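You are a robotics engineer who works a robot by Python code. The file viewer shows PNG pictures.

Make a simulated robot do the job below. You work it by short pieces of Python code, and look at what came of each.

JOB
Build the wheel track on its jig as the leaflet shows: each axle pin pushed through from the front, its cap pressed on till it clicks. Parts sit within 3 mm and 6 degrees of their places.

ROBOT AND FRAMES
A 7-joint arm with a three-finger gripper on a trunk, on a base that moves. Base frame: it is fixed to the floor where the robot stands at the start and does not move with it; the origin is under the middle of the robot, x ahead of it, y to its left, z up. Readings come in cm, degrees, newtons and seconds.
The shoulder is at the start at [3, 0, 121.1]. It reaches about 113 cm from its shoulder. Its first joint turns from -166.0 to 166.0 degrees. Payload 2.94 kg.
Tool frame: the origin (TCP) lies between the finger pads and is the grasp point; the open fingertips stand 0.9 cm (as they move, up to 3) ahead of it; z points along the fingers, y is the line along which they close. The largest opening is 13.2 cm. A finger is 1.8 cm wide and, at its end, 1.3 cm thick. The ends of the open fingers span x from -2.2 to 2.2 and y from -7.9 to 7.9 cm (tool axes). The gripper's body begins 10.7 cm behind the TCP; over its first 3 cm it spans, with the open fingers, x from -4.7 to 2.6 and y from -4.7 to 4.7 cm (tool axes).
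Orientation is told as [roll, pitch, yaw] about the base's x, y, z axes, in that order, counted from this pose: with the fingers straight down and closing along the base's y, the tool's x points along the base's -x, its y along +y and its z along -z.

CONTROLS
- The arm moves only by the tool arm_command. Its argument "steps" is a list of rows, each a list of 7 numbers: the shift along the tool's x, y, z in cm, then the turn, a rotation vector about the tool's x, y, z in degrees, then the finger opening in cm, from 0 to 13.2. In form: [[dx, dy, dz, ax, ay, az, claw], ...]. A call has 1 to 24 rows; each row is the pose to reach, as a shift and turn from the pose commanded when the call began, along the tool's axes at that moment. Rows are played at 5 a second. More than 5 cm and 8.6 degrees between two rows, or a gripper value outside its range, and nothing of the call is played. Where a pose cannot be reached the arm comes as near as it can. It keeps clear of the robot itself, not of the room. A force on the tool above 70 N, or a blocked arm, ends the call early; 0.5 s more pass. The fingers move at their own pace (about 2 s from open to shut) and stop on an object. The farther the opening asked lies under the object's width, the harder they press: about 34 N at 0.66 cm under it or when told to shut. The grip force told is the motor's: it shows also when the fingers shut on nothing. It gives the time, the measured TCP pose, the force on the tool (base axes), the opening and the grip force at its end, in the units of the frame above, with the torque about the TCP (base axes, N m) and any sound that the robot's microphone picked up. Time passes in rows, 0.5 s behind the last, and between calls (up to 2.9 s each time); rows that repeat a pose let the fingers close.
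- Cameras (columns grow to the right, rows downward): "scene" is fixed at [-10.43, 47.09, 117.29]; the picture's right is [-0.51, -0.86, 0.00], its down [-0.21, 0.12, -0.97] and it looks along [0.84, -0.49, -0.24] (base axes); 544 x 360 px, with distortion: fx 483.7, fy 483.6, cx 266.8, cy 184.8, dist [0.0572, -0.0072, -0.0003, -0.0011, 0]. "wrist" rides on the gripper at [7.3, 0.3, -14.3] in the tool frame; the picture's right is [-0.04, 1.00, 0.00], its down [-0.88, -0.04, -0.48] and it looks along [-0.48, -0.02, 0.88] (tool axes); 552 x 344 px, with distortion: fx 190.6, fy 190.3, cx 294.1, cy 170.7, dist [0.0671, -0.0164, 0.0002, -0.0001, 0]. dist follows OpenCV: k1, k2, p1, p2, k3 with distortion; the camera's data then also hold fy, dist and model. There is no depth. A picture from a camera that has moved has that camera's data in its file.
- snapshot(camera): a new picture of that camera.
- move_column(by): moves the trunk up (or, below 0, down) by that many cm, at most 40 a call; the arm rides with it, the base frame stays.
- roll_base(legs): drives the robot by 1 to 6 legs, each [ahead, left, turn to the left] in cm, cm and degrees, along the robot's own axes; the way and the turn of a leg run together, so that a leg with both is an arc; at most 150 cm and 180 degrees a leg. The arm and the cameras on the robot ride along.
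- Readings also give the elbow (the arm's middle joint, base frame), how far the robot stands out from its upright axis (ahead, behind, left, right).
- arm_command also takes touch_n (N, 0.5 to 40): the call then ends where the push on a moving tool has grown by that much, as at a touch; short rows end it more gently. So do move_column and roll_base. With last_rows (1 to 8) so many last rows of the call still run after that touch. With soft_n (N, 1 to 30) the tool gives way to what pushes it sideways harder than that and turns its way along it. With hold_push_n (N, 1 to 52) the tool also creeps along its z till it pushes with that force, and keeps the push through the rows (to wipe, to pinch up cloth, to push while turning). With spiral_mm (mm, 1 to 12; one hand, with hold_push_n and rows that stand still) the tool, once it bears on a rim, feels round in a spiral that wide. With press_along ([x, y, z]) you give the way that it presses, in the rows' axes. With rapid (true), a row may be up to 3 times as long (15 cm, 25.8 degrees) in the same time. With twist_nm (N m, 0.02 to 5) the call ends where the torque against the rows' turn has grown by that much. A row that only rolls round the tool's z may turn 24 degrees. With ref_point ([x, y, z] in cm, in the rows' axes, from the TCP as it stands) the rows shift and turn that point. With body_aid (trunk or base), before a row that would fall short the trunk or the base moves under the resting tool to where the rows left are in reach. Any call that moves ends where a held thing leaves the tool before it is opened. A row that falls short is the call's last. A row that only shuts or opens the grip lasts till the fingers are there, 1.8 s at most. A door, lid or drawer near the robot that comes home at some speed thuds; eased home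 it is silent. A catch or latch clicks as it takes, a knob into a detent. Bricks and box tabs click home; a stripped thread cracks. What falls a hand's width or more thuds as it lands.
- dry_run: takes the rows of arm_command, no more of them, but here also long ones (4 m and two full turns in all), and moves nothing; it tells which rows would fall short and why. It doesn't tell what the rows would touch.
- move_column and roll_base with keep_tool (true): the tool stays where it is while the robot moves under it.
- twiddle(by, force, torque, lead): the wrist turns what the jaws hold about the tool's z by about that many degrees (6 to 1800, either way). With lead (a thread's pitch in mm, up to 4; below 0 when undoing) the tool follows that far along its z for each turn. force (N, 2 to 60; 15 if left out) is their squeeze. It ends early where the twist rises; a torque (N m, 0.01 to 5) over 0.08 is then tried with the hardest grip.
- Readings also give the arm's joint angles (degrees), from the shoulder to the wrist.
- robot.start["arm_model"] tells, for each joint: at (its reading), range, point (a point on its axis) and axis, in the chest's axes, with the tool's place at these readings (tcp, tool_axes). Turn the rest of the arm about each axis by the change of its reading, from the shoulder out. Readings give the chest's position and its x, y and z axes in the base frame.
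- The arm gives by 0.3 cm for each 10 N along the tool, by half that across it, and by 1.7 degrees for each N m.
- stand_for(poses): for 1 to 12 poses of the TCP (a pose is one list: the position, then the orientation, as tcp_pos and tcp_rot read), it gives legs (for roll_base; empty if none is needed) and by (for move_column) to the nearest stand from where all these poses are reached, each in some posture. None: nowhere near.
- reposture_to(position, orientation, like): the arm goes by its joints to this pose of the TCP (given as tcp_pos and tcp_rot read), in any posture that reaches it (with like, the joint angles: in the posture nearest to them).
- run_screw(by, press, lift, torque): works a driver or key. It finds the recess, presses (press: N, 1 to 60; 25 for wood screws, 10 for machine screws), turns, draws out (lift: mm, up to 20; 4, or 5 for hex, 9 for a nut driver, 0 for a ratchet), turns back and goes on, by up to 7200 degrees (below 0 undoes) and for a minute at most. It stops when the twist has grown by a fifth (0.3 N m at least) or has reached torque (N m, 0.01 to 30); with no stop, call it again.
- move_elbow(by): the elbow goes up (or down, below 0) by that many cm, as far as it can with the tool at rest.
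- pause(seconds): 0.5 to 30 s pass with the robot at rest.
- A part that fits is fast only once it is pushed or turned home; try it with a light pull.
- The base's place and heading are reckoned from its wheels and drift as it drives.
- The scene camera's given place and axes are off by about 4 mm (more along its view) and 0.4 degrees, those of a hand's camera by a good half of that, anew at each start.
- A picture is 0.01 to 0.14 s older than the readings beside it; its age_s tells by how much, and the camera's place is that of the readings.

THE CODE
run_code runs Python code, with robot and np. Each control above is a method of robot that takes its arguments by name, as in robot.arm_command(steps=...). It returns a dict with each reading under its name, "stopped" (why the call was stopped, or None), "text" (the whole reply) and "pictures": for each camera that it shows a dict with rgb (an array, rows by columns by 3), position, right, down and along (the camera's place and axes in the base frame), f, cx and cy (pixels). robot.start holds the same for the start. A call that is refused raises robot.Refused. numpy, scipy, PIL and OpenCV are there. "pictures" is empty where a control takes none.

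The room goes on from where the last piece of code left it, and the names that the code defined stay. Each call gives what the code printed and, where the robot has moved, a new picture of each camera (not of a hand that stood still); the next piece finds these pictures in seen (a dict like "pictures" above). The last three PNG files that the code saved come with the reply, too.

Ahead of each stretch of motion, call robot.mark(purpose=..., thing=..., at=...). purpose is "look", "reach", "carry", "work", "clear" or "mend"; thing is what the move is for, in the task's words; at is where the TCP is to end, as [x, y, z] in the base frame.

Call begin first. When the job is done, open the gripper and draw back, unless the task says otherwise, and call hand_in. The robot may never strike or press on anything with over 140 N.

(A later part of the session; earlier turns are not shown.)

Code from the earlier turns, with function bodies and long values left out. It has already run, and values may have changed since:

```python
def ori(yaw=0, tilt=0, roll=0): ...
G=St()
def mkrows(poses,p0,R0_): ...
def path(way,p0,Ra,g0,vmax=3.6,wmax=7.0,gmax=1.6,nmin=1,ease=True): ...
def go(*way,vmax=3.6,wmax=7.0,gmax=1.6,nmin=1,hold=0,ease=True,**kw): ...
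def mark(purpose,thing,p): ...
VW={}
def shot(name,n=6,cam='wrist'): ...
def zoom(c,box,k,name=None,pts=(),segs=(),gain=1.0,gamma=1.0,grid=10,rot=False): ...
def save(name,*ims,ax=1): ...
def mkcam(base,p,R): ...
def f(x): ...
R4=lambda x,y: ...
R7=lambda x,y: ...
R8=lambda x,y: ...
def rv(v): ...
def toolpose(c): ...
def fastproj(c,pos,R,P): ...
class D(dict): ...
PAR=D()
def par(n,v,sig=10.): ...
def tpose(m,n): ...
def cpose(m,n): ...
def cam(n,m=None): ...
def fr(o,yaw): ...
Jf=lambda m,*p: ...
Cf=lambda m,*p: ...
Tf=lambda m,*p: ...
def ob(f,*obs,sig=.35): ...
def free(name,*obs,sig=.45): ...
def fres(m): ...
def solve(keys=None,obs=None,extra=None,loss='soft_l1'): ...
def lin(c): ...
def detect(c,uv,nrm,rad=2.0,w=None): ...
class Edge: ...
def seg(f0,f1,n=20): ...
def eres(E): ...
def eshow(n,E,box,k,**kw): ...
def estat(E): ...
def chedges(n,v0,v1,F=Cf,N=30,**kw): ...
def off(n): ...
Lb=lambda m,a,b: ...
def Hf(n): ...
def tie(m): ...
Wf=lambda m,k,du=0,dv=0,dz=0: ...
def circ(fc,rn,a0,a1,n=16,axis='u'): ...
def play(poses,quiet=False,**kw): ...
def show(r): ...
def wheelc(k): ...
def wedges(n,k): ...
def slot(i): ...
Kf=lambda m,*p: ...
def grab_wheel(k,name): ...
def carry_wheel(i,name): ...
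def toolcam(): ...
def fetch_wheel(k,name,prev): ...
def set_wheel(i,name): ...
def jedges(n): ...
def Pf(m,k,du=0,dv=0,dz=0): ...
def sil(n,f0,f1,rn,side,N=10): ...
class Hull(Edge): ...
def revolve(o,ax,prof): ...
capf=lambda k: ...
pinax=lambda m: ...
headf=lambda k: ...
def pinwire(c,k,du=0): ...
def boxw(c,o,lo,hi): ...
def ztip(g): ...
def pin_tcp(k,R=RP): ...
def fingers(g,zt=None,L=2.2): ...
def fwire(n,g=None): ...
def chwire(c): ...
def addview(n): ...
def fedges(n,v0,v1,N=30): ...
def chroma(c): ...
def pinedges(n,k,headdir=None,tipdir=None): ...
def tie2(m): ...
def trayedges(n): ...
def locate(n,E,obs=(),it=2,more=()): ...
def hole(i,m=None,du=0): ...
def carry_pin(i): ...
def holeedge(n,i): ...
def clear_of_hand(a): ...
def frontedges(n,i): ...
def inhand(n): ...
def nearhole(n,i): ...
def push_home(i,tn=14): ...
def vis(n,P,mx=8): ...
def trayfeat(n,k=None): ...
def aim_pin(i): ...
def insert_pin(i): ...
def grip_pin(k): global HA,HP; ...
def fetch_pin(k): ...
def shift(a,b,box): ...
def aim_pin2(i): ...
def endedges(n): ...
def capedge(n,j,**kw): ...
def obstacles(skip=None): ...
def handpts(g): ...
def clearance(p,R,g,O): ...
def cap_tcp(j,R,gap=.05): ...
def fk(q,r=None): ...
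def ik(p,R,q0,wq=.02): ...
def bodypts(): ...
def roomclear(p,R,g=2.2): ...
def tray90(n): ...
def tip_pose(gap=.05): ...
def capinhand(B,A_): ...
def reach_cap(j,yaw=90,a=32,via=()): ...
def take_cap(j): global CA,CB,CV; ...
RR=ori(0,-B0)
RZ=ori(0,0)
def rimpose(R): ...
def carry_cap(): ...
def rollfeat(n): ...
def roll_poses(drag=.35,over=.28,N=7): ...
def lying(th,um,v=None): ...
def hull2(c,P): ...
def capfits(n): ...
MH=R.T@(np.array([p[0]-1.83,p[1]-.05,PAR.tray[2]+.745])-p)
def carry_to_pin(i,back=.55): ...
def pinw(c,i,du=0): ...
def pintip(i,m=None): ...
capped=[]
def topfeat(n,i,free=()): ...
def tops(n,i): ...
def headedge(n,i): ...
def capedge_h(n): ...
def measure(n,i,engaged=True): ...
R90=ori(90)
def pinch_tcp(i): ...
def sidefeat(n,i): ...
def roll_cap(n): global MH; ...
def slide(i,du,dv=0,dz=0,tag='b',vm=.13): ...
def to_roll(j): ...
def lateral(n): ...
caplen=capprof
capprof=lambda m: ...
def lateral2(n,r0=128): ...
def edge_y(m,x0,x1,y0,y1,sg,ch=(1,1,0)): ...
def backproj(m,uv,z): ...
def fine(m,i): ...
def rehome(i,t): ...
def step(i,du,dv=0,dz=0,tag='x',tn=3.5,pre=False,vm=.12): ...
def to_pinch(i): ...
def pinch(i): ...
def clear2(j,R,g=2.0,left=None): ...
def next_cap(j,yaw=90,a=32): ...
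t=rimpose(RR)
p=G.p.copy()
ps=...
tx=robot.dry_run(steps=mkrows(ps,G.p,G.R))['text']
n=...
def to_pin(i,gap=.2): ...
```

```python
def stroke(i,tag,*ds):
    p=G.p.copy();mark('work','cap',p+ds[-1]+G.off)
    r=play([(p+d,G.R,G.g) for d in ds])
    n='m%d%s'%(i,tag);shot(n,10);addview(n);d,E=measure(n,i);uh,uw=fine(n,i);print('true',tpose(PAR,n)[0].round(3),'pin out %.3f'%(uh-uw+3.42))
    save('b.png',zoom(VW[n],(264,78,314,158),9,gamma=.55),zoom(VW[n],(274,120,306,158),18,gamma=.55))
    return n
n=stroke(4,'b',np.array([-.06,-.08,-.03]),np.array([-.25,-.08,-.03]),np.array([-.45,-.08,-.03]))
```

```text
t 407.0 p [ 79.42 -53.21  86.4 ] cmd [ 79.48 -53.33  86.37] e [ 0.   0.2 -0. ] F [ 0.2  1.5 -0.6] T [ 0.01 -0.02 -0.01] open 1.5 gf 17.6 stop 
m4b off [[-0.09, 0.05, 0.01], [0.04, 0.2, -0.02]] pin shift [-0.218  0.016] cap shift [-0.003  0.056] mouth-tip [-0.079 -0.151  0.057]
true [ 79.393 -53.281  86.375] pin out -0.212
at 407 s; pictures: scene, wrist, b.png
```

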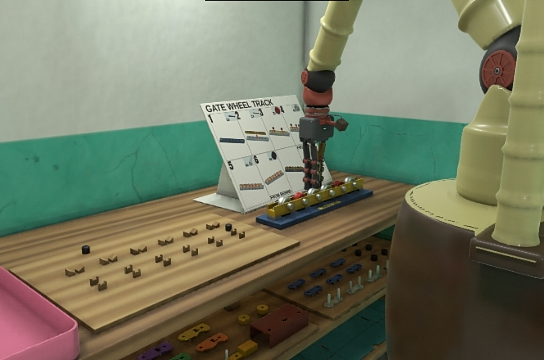

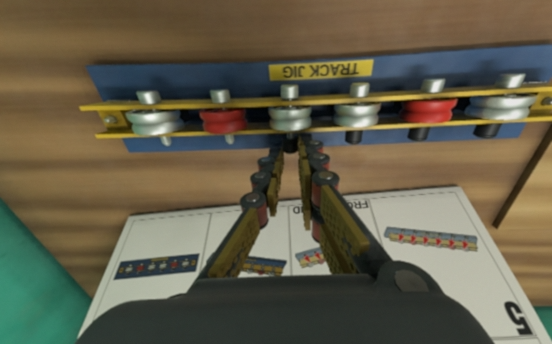

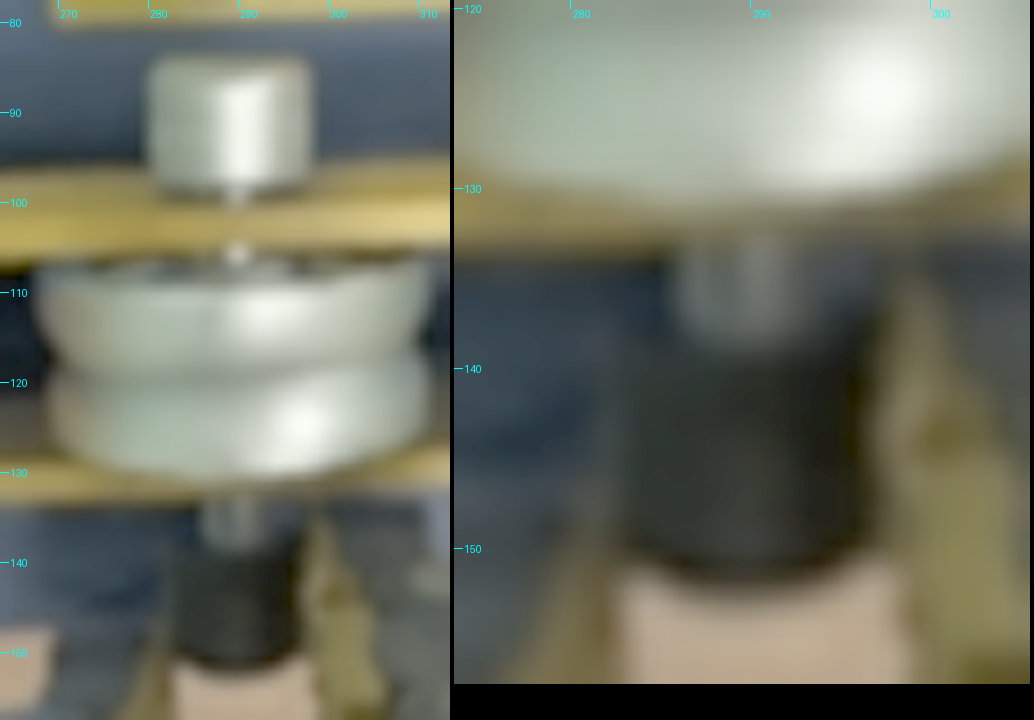

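```python
n=stroke(4,'c',np.array([.02,.075,0]))
print(lateral2(n,133))
```

```text
t 407.4 p [ 79.41 -53.16  86.4 ] cmd [ 79.5  -53.25  86.37] e [ 0.   0.2 -0. ] F [-0.6  0.6  0.3] T [ 0.    0.01 -0.04] open 1.5 gf 17.9 stop 
m4c off [[-0.13, 0.01, -0.0], [0.06, 0.22, -0.02]] pin shift [-0.224  0.008] cap shift [-0.004  0.051] mouth-tip [-0.094 -0.107  0.05 ]
true [ 79.372 -53.241  86.368] pin out -0.205
289.61147352264004
at 407 s; pictures: scene, wrist, b.png
```

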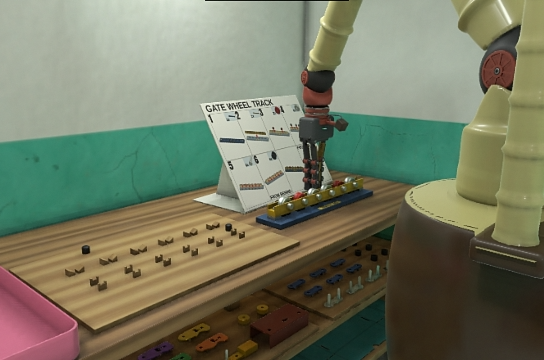

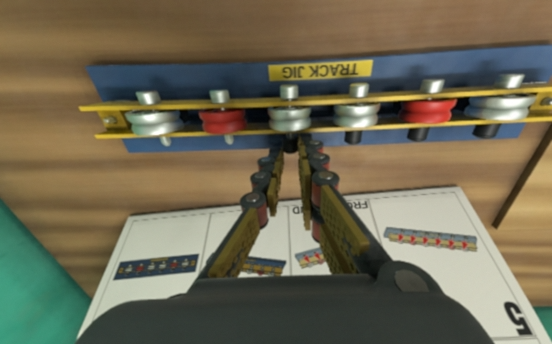

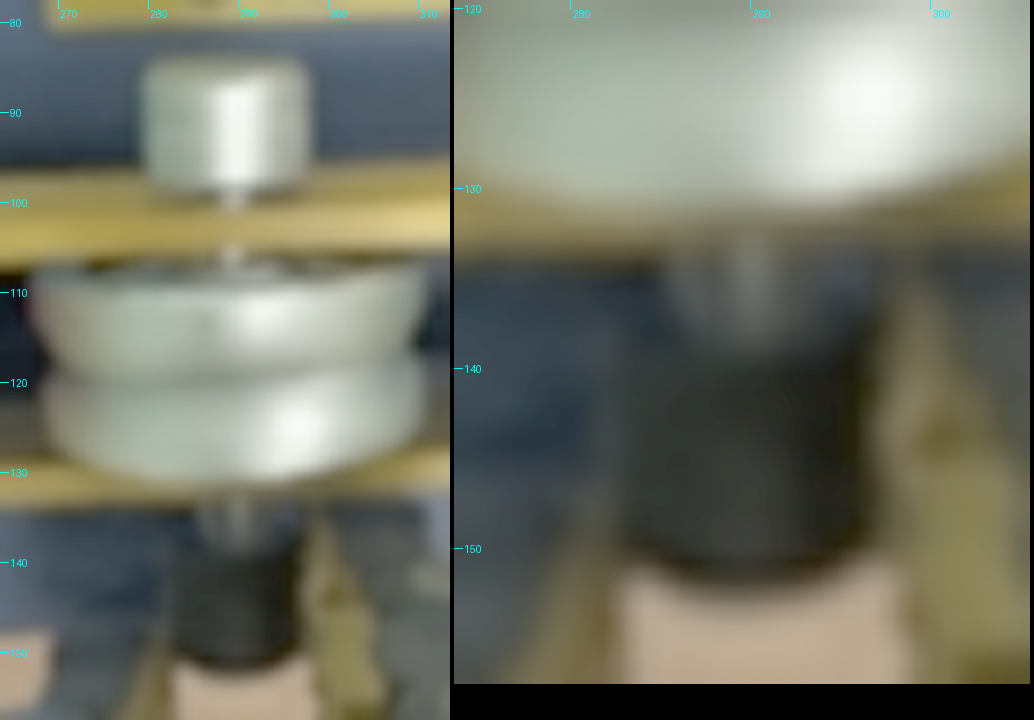

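```python
n=stroke(4,'d',np.array([-.17,.015,0]))
```

```text
t 407.9 p [ 79.33 -53.25  86.34] cmd [ 79.33 -53.24  86.37] e [ 0.   0.2 -0. ] F [0.6 0.8 0.4] T [-0.02 -0.01  0.  ] open 1.5 gf 18.3 stop 
m4d off [[-0.06, 0.0, 0.01], [0.09, 0.17, 0.0]] pin shift [-0.211 -0.002] cap shift [-0.003  0.051] mouth-tip [-0.204 -0.092  0.056]
true [ 79.274 -53.237  86.375] pin out -0.207
at 408 s; pictures: scene, wrist, b.png
```

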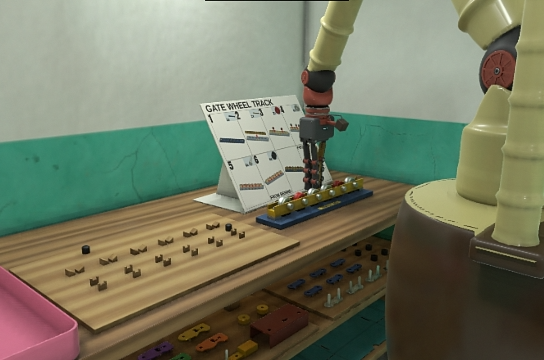

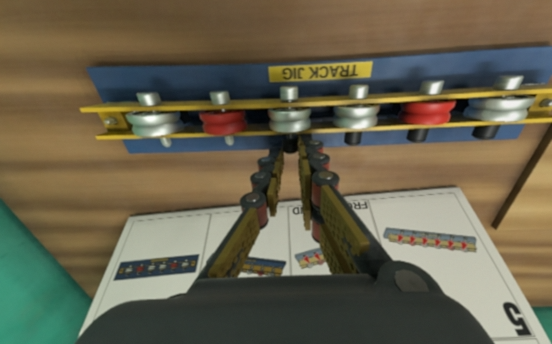

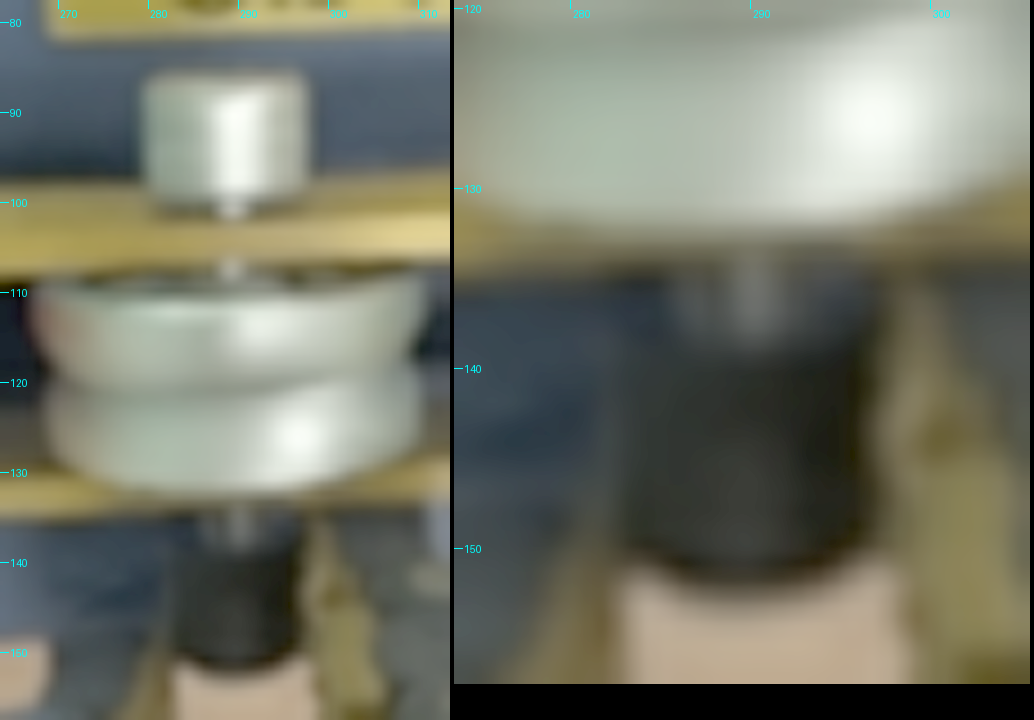

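```python
n=stroke(4,'e',np.array([-.19,-.005,0]),np.array([78.94-G.p[0],-.005,0]))
```

```text
t 408.5 p [ 79.04 -53.16  86.21] cmd [ 78.94 -53.24  86.37] e [ 0.   0.1 -0. ] F [ 2.8 -1.1 -0.9] T [ 0.01 -0.09 -0.04] open 1.5 gf 17.9 stop 
m4e off [[0.01, 0.04, -0.01], [0.09, 0.05, -0.0]] pin shift [-0.338 -0.014] cap shift [-0.004  0.05 ] mouth-tip [-0.398 -0.053  0.032]
true [ 78.947 -53.209  86.355] pin out -0.344
at 409 s; pictures: scene, wrist, b.png
```

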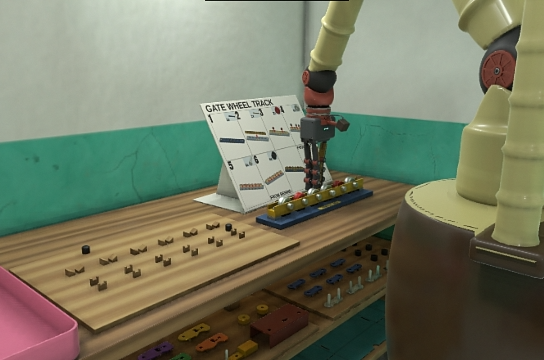

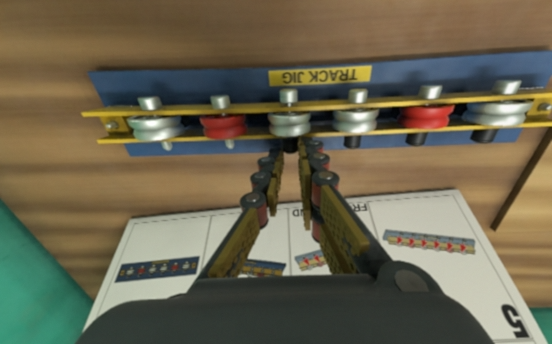

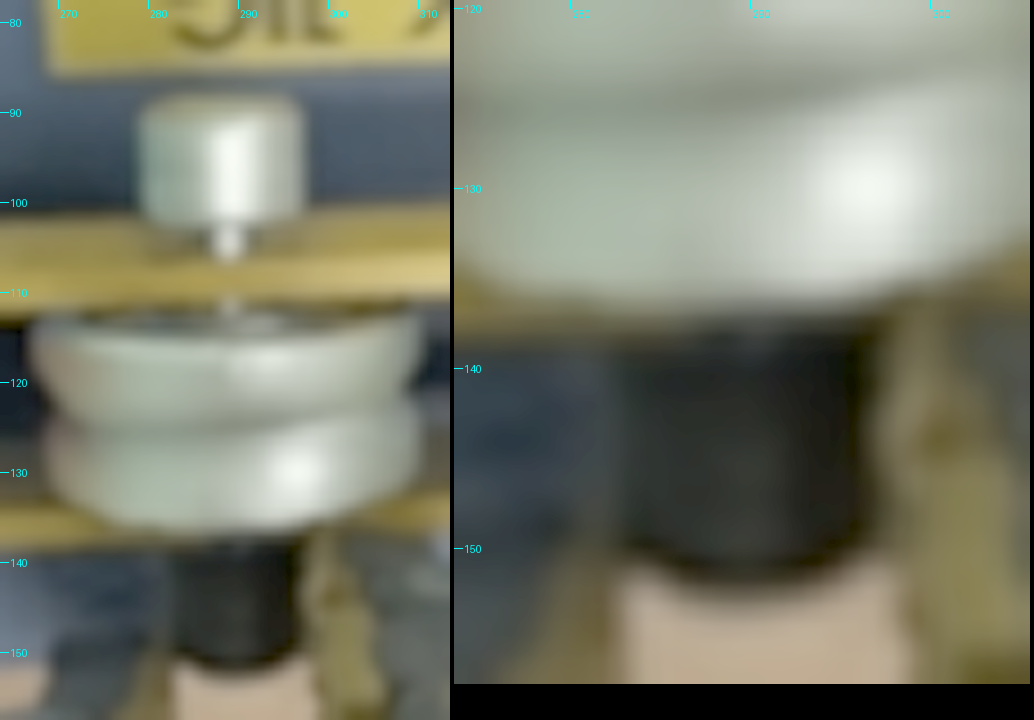

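```python
rehome(4,[79.84,-53.235,86.36])
n='m4f';shot(n,10);addview(n);d,E=measure(n,4);uh,uw=fine(n,4);print('pin px',round(lateral2(n),2),tpose(PAR,n)[0].round(3),'pin out %.3f'%(uh-uw+3.42))
save('b.png',zoom(VW[n],(264,78,314,158),9,gamma=.55),*[zoom(VW[m],(274,120,306,158),18,gamma=.55) for m in(n,'m4a')])
```

```text
t 413.2 p [ 71.25 -54.4   86.26] cmd [ 71.3  -54.57  86.3 ] e [ 0.   0.3 -0. ] F [-2.7 -1.2 -0.1] T [0.   0.07 0.01] open 1.5 gf 18.2 stop stopped in row 7: the force on the tool changed by as much a
t 416.1 p [ 79.99 -53.12  86.32] cmd [ 79.84 -53.24  86.36] e [ 0.   0.2 -0. ] F [-0.1 -1.4  0.3] T [0.   0.   0.03] open 1.5 gf 18.0 stop 
m4f off [[-0.04, 0.03, 0.02], [0.11, 0.1, -0.02]] pin shift [-0.023  0.005] cap shift [-0.003  0.026] mouth-tip [ 0.133 -0.088  0.057]
pin px 289.29 [ 79.796 -53.203  86.378] pin out -0.026
at 416 s; pictures: scene, wrist, b.png
```

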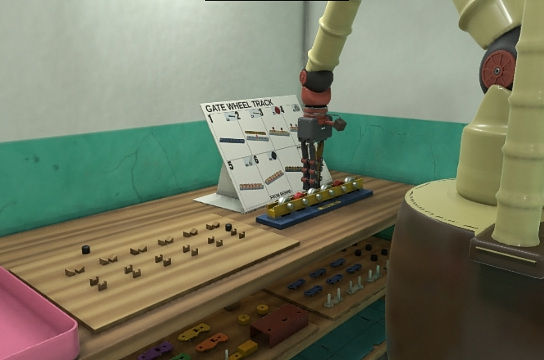

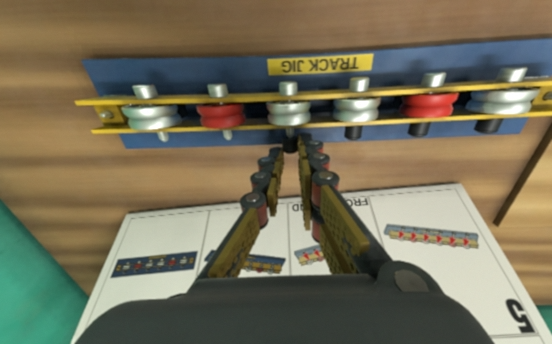

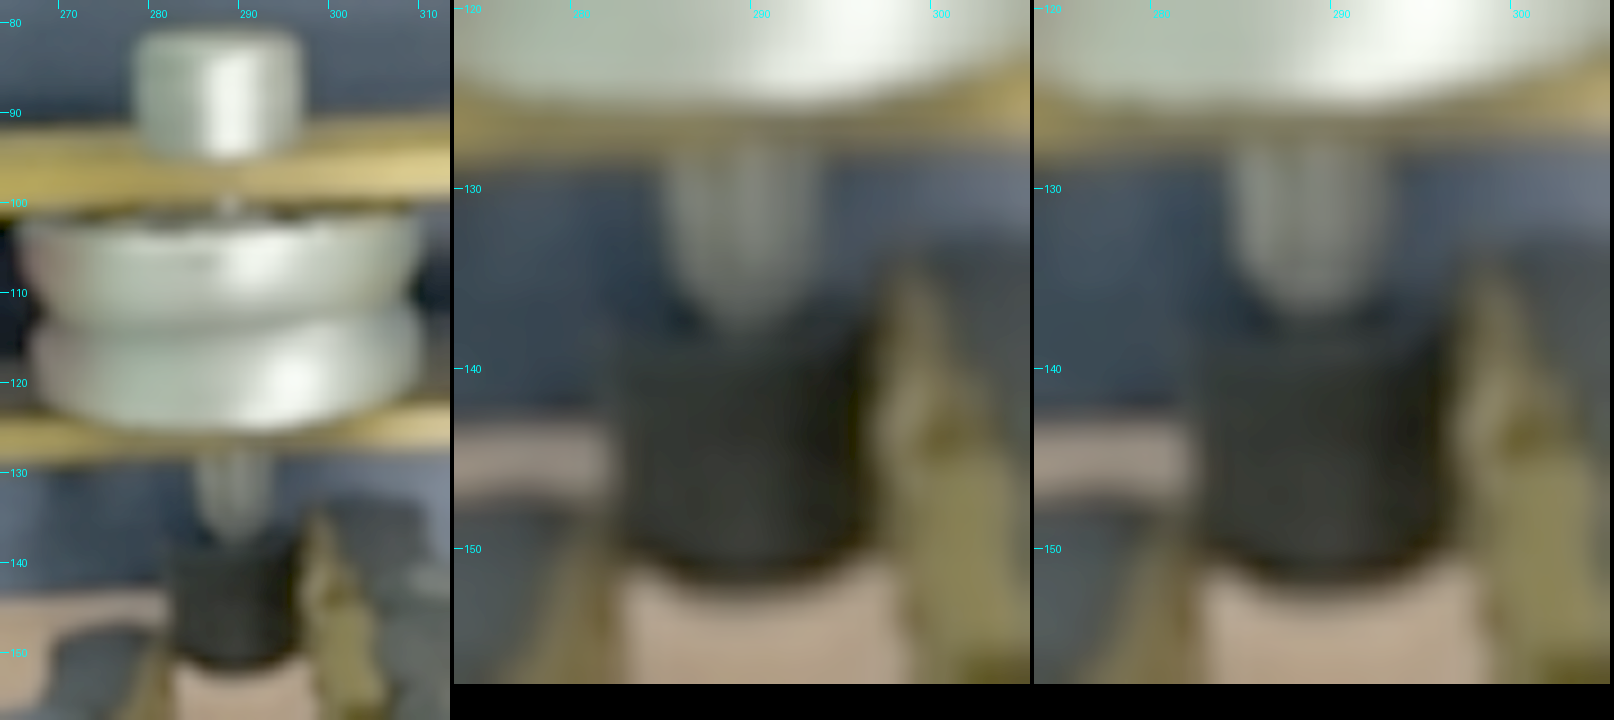

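```python
n=stroke(4,'g',np.array([-.15,0,0]),np.array([-.3,0,0]))
```

```text
t 416.8 p [ 79.55 -53.09  86.29] cmd [ 79.54 -53.24  86.36] e [ 0.   0.2 -0. ] F [ 0.1 -0.6  0.5] T [-0.02 -0.04 -0.01] open 1.5 gf 17.7 stop 
m4g off [[-0.07, 0.11, 0.01], [0.08, 0.17, -0.01]] pin shift [-0.052  0.006] cap shift [-0.007  0.053] mouth-tip [-0.168  0.017  0.048]
true [ 79.465 -53.122  86.367] pin out -0.041
at 417 s; pictures: scene, wrist, b.png
```

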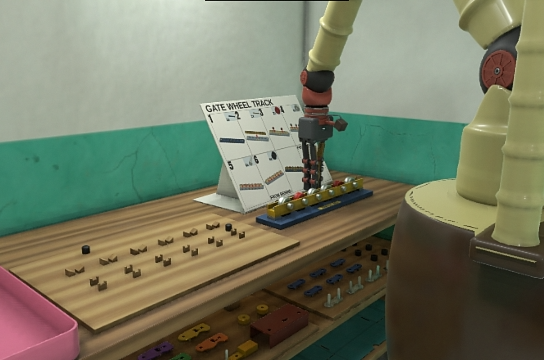

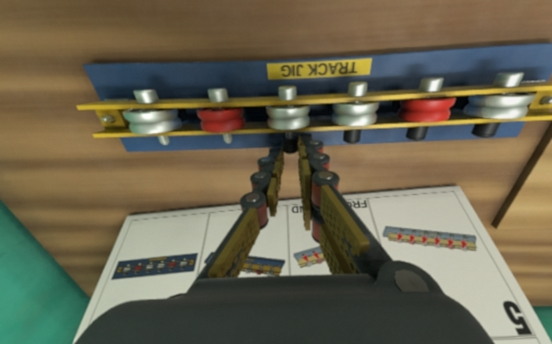

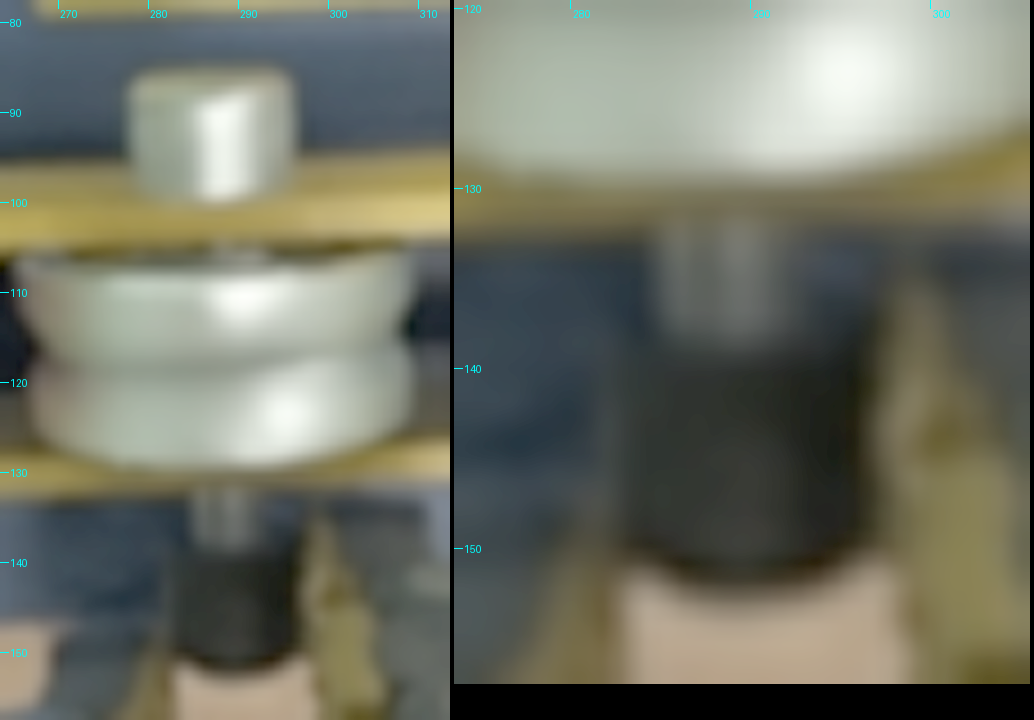

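```python
n=stroke(4,'h',np.array([-.14,-.02,-.01]),np.array([-.29,-.02,-.01]))
```

```text
t 417.5 p [ 79.21 -53.18  86.43] cmd [ 79.25 -53.26  86.35] e [ 0.   0.2 -0. ] F [ 0.7 -0.6 -1. ] T [-0.02 -0.    0.  ] open 1.5 gf 17.9 stop 
m4h off [[-0.1, 0.1, 0.04], [0.12, 0.13, -0.02]] pin shift [-0.024 -0.01 ] cap shift [-0.005  0.058] mouth-tip [-0.508  0.004  0.069]
true [ 79.153 -53.157  86.389] pin out -0.052
at 418 s; pictures: scene, wrist, b.png
```

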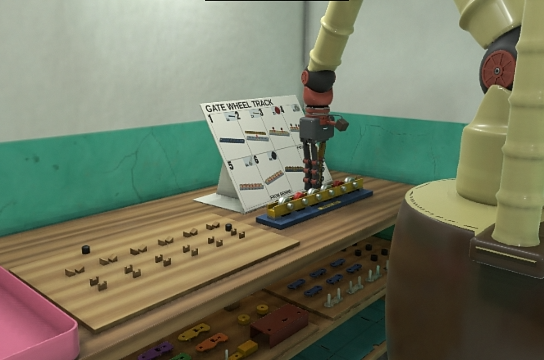

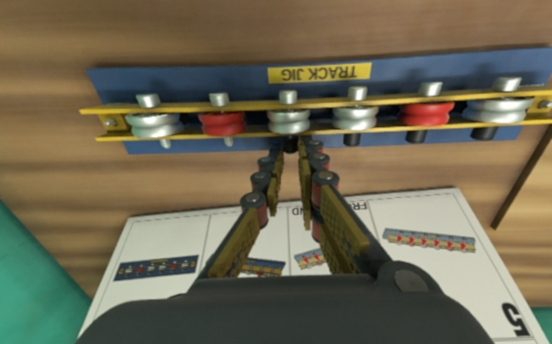

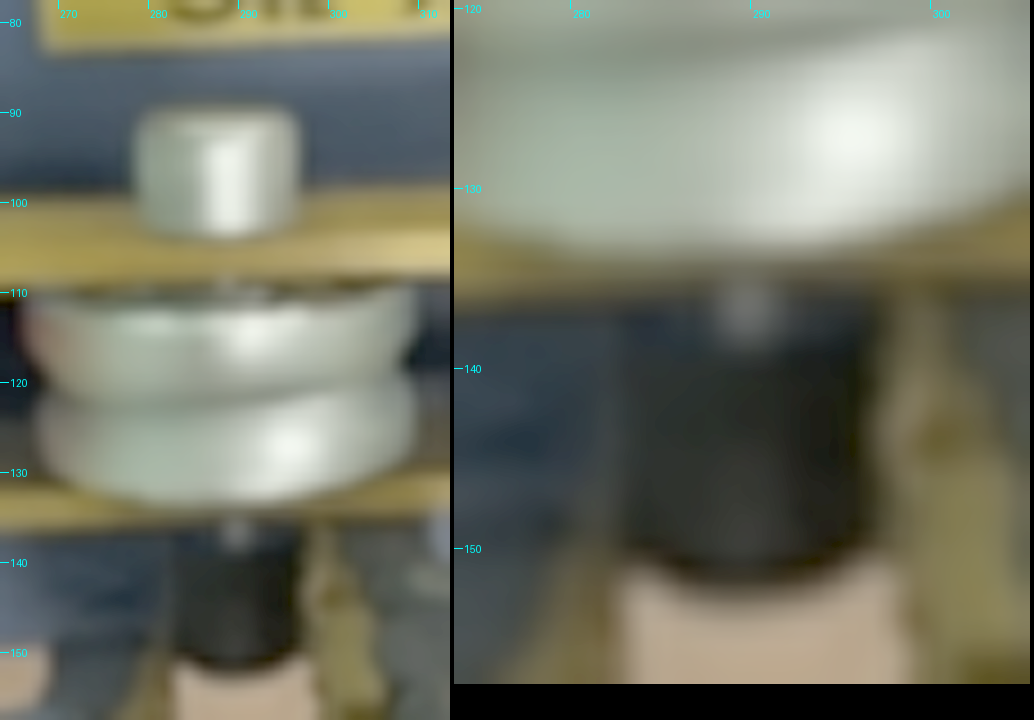

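```python
n=stroke(4,'i',np.array([-.12,-.01,0]),np.array([-.24,-.01,0]))
```

```text
t 418.3 p [ 79.13 -53.26  86.2 ] cmd [ 79.01 -53.26  86.35] e [ 0.   0.1 -0. ] F [0.5 0.6 1.2] T [ 0.   -0.06 -0.04] open 1.5 gf 17.8 stop 
m4i off [[-0.05, 0.02, -0.02], [0.09, 0.1, -0.04]] pin shift [-0.051  0.016] cap shift [-0.002  0.038] mouth-tip [-0.679 -0.131  0.013]
true [ 78.956 -53.246  86.334] pin out -0.067
at 418 s; pictures: scene, wrist, b.png
```

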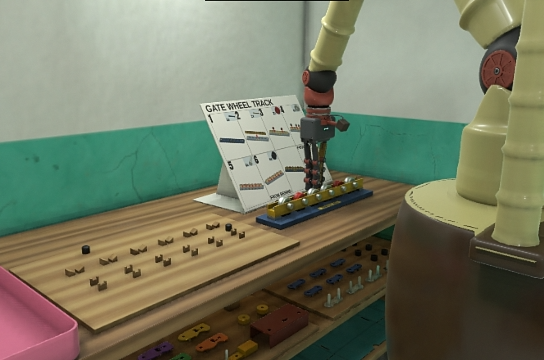

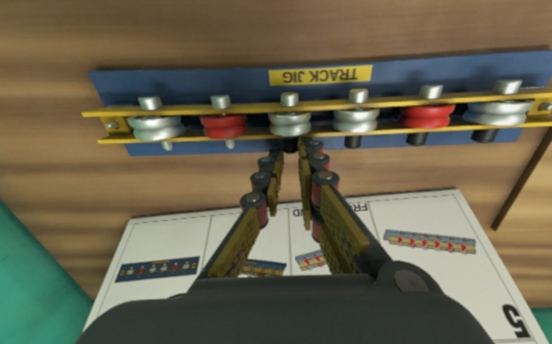

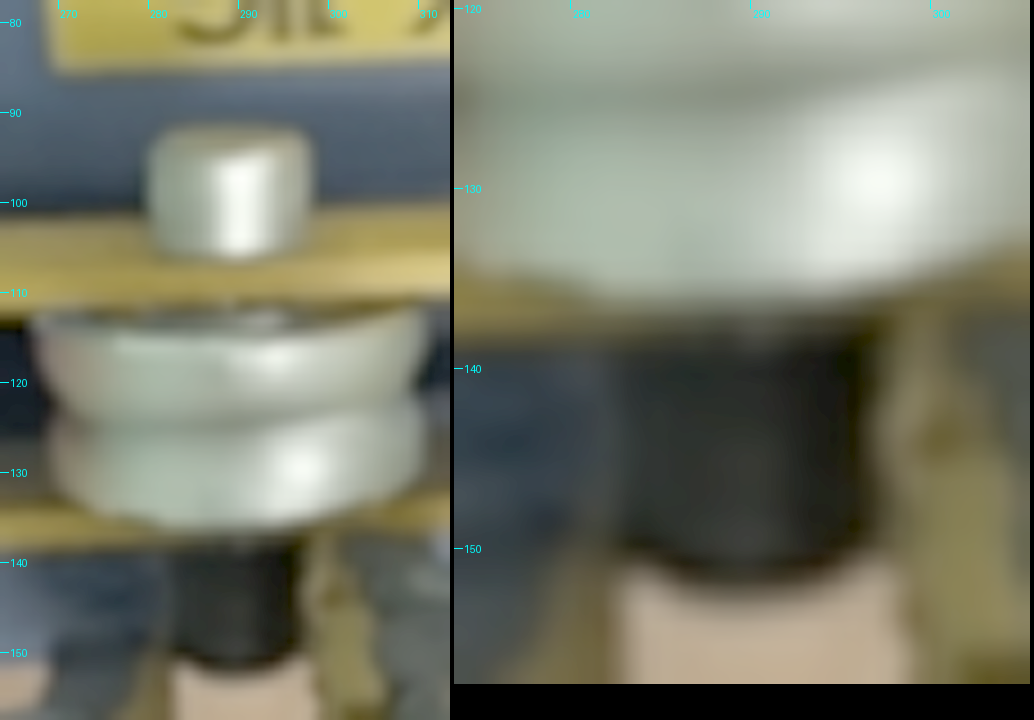

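```python
to_pinch(4)
```

```text
dark 17.0
t 423.4 p [ 75.78 -53.03  88.11] cmd [ 75.84 -53.12  88.14] e [ 0.1 -0.2 90.3] F [-0.2  0.7  0.4] T [ 0.02  0.   -0.02] open 7.25 gf 0.1 stop 
[[-0.02, 0.1, -0.07], [0.25, 0.16, 0.32]] [25.1, 31.9, 14.6, 100.2, 0.4, 33.3, -115.8]
at 423 s; pictures: scene, wrist, b.png, a.png
```

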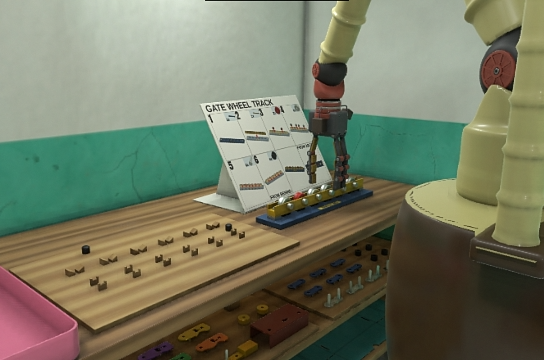

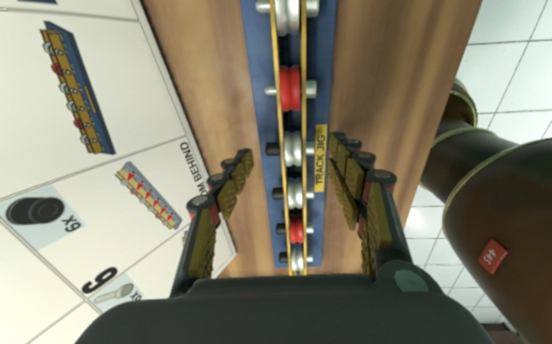

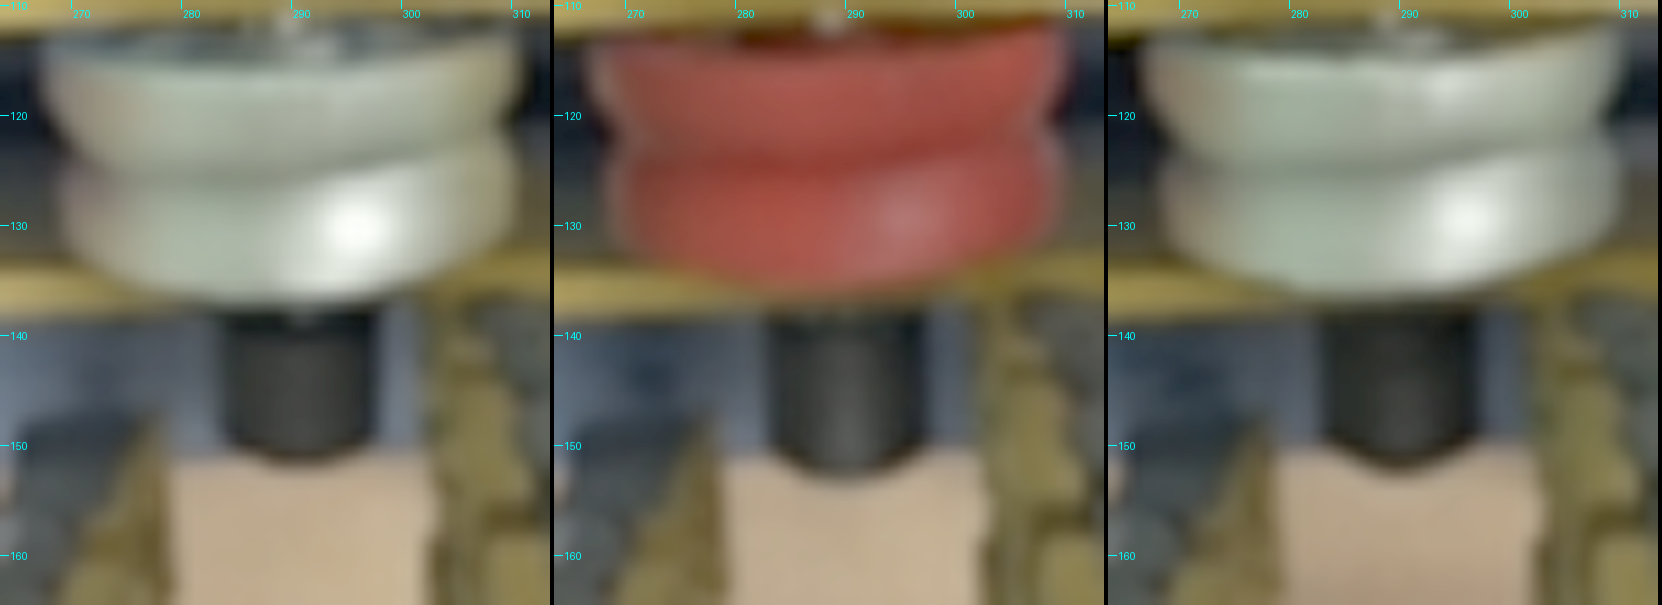

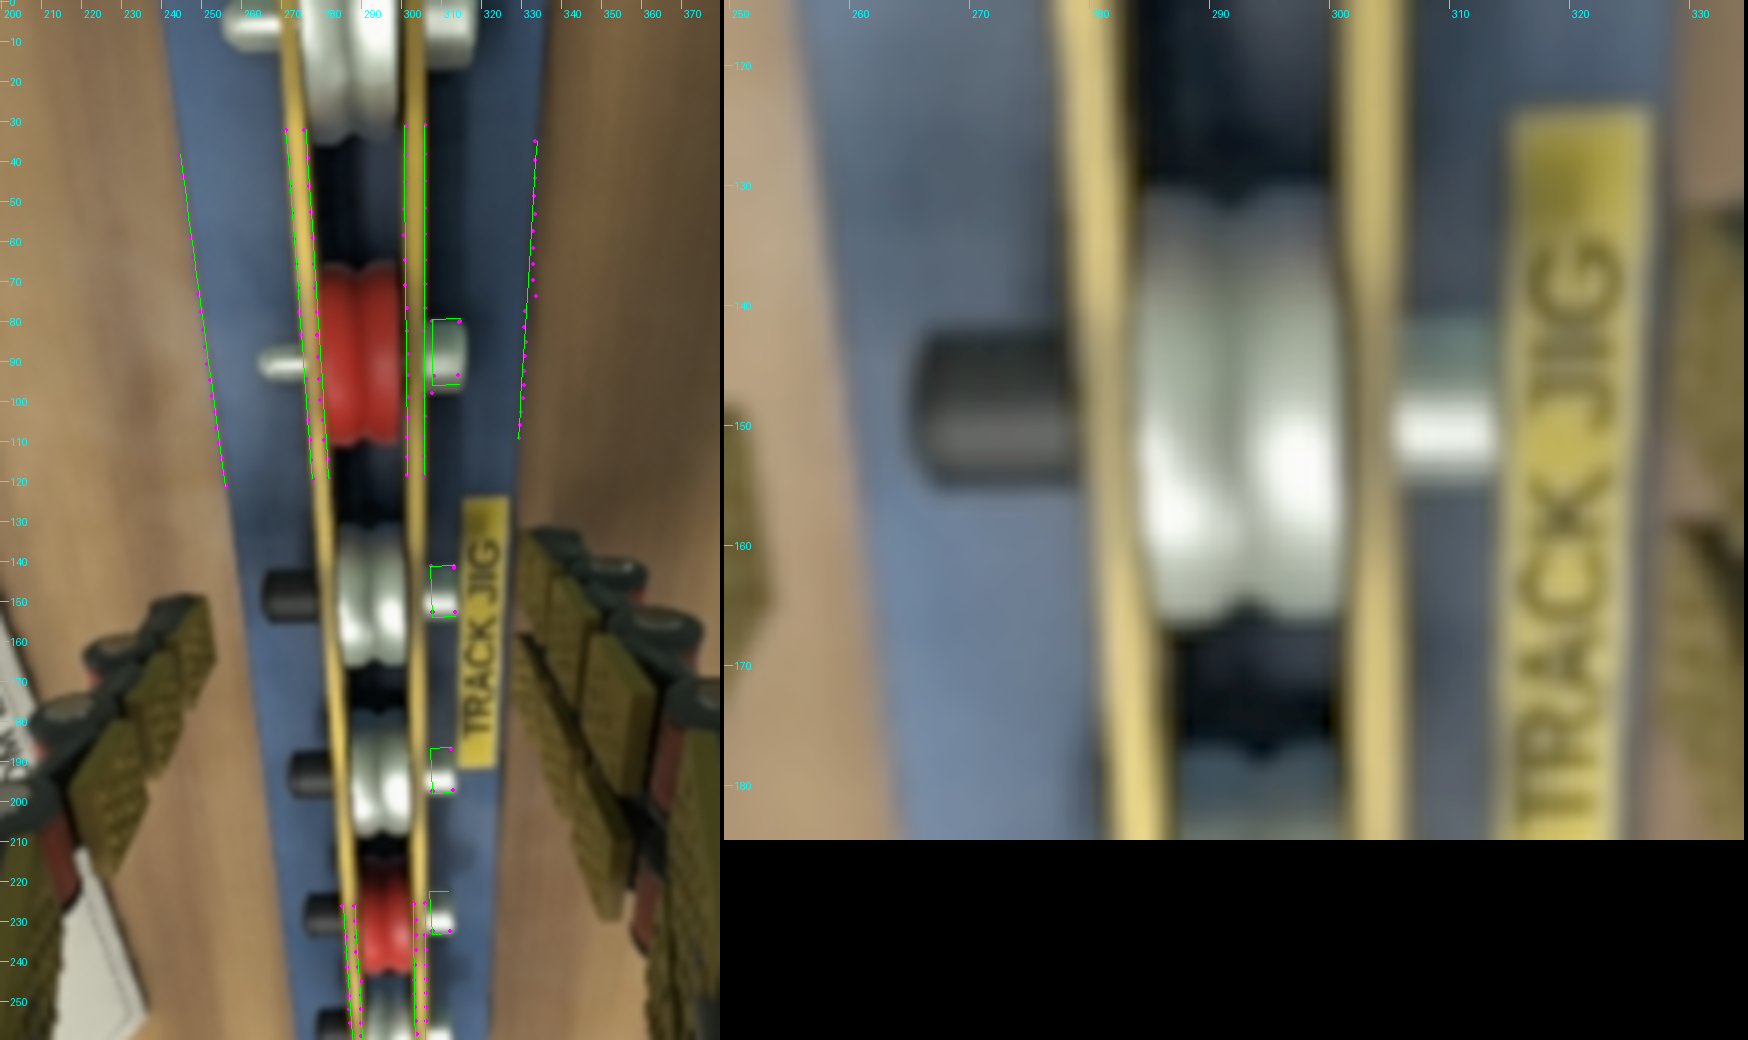

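```python
def pinch(i,gs=(5.4,3.8)):
    n='p%da'%i;w=pinch_tcp(i);o=off(n)[0];o[2]=np.clip(o[2],-.25,.1);G.off=o
    r=go((w-G.off,R90,6.3),vmax=1.0,touch_n=4)
    assert not r['stopped'] and 'out of reach' not in r['text']
    mark('work','cap',w)
    r=play([(G.p,G.R,g) for g in gs])
    n2='p%dc'%i;shot(n2,6)
    save('b.png',zoom(VW['p1c'],(250,125,335,185),10,gamma=.7),zoom(VW[n2],(250,125,335,185),10,gamma=.7))
    if 'snap' in r['text'] or 'click' in r['text']: capped.append(i)
    return r
r=pinch(4,(3.8,));print(capped)
```

```text
t 425.1 p [ 75.96 -53.25  85.94] cmd [ 75.86 -53.22  86.02] e [ 0.   0.2 90. ] F [-0.2  0.3 -1.4] T [-0.01 -0.01  0.01] open 6.25 gf 0.1 stop 
t 430.3 p [ 75.81 -53.1   86.06] cmd [ 75.86 -53.22  86.02] e [ 0.   0.1 90. ] F [ 0.1 -1.   0.4] T [-0.01 -0.01  0.  ] open 4.85 gf 33.4 stop 
   | mean force: [-0.53, -0.03, 0.87]
   | heard: snap
[1, 2, 3, 4]
at 431 s; pictures: scene, wrist, b.png
```

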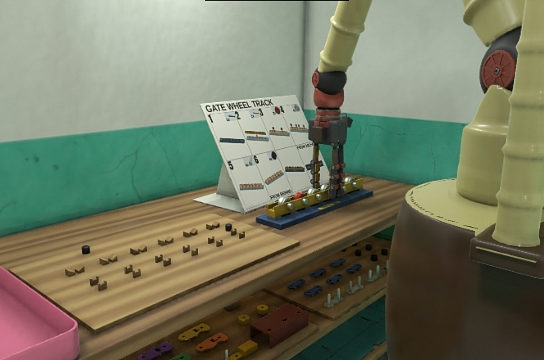

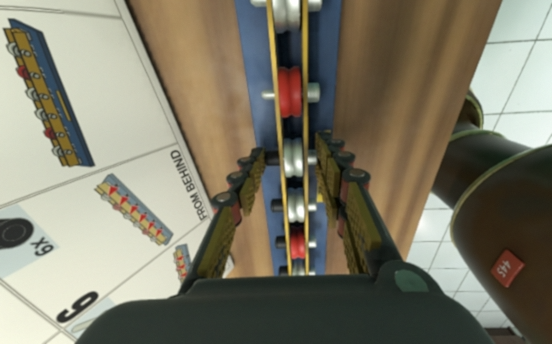

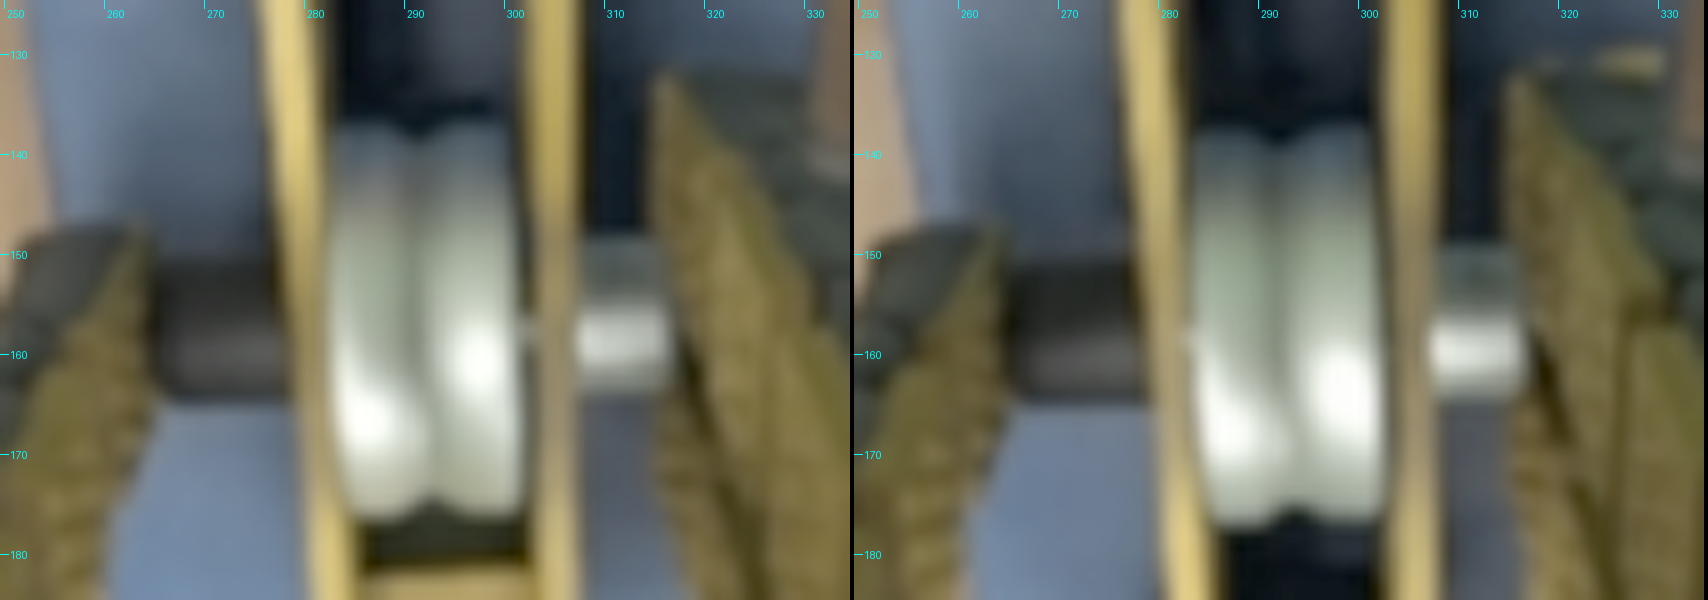

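```python
X0=.89
print(clear2(3,ori(83,32)))
next_cap(3,83,32)
```

```text
[0.43 9.  ]
[('k3_134', 45, -0.03), ('k3_134', 23, 0.31), ('k3_134', 29, 0.04), ('k3_134', 24, 0.01)]
off [[0.08, 0.07, -0.18], [-0.02, 0.15, 0.17]] [7.0, 31.3, 21.8, 102.7, 56.6, 39.4, -139.8]
t 435.3 p [ 78.31 -21.16  86.37] cmd [ 78.28 -21.38  86.44] e [  0.2 -31.9  83.1] F [ 0.7 -1.2 -0.7] T [-0.02 -0.01 -0.03] open 2.08 gf 0.0 stop
at 435 s; pictures: scene, wrist, a.png, b.png
```

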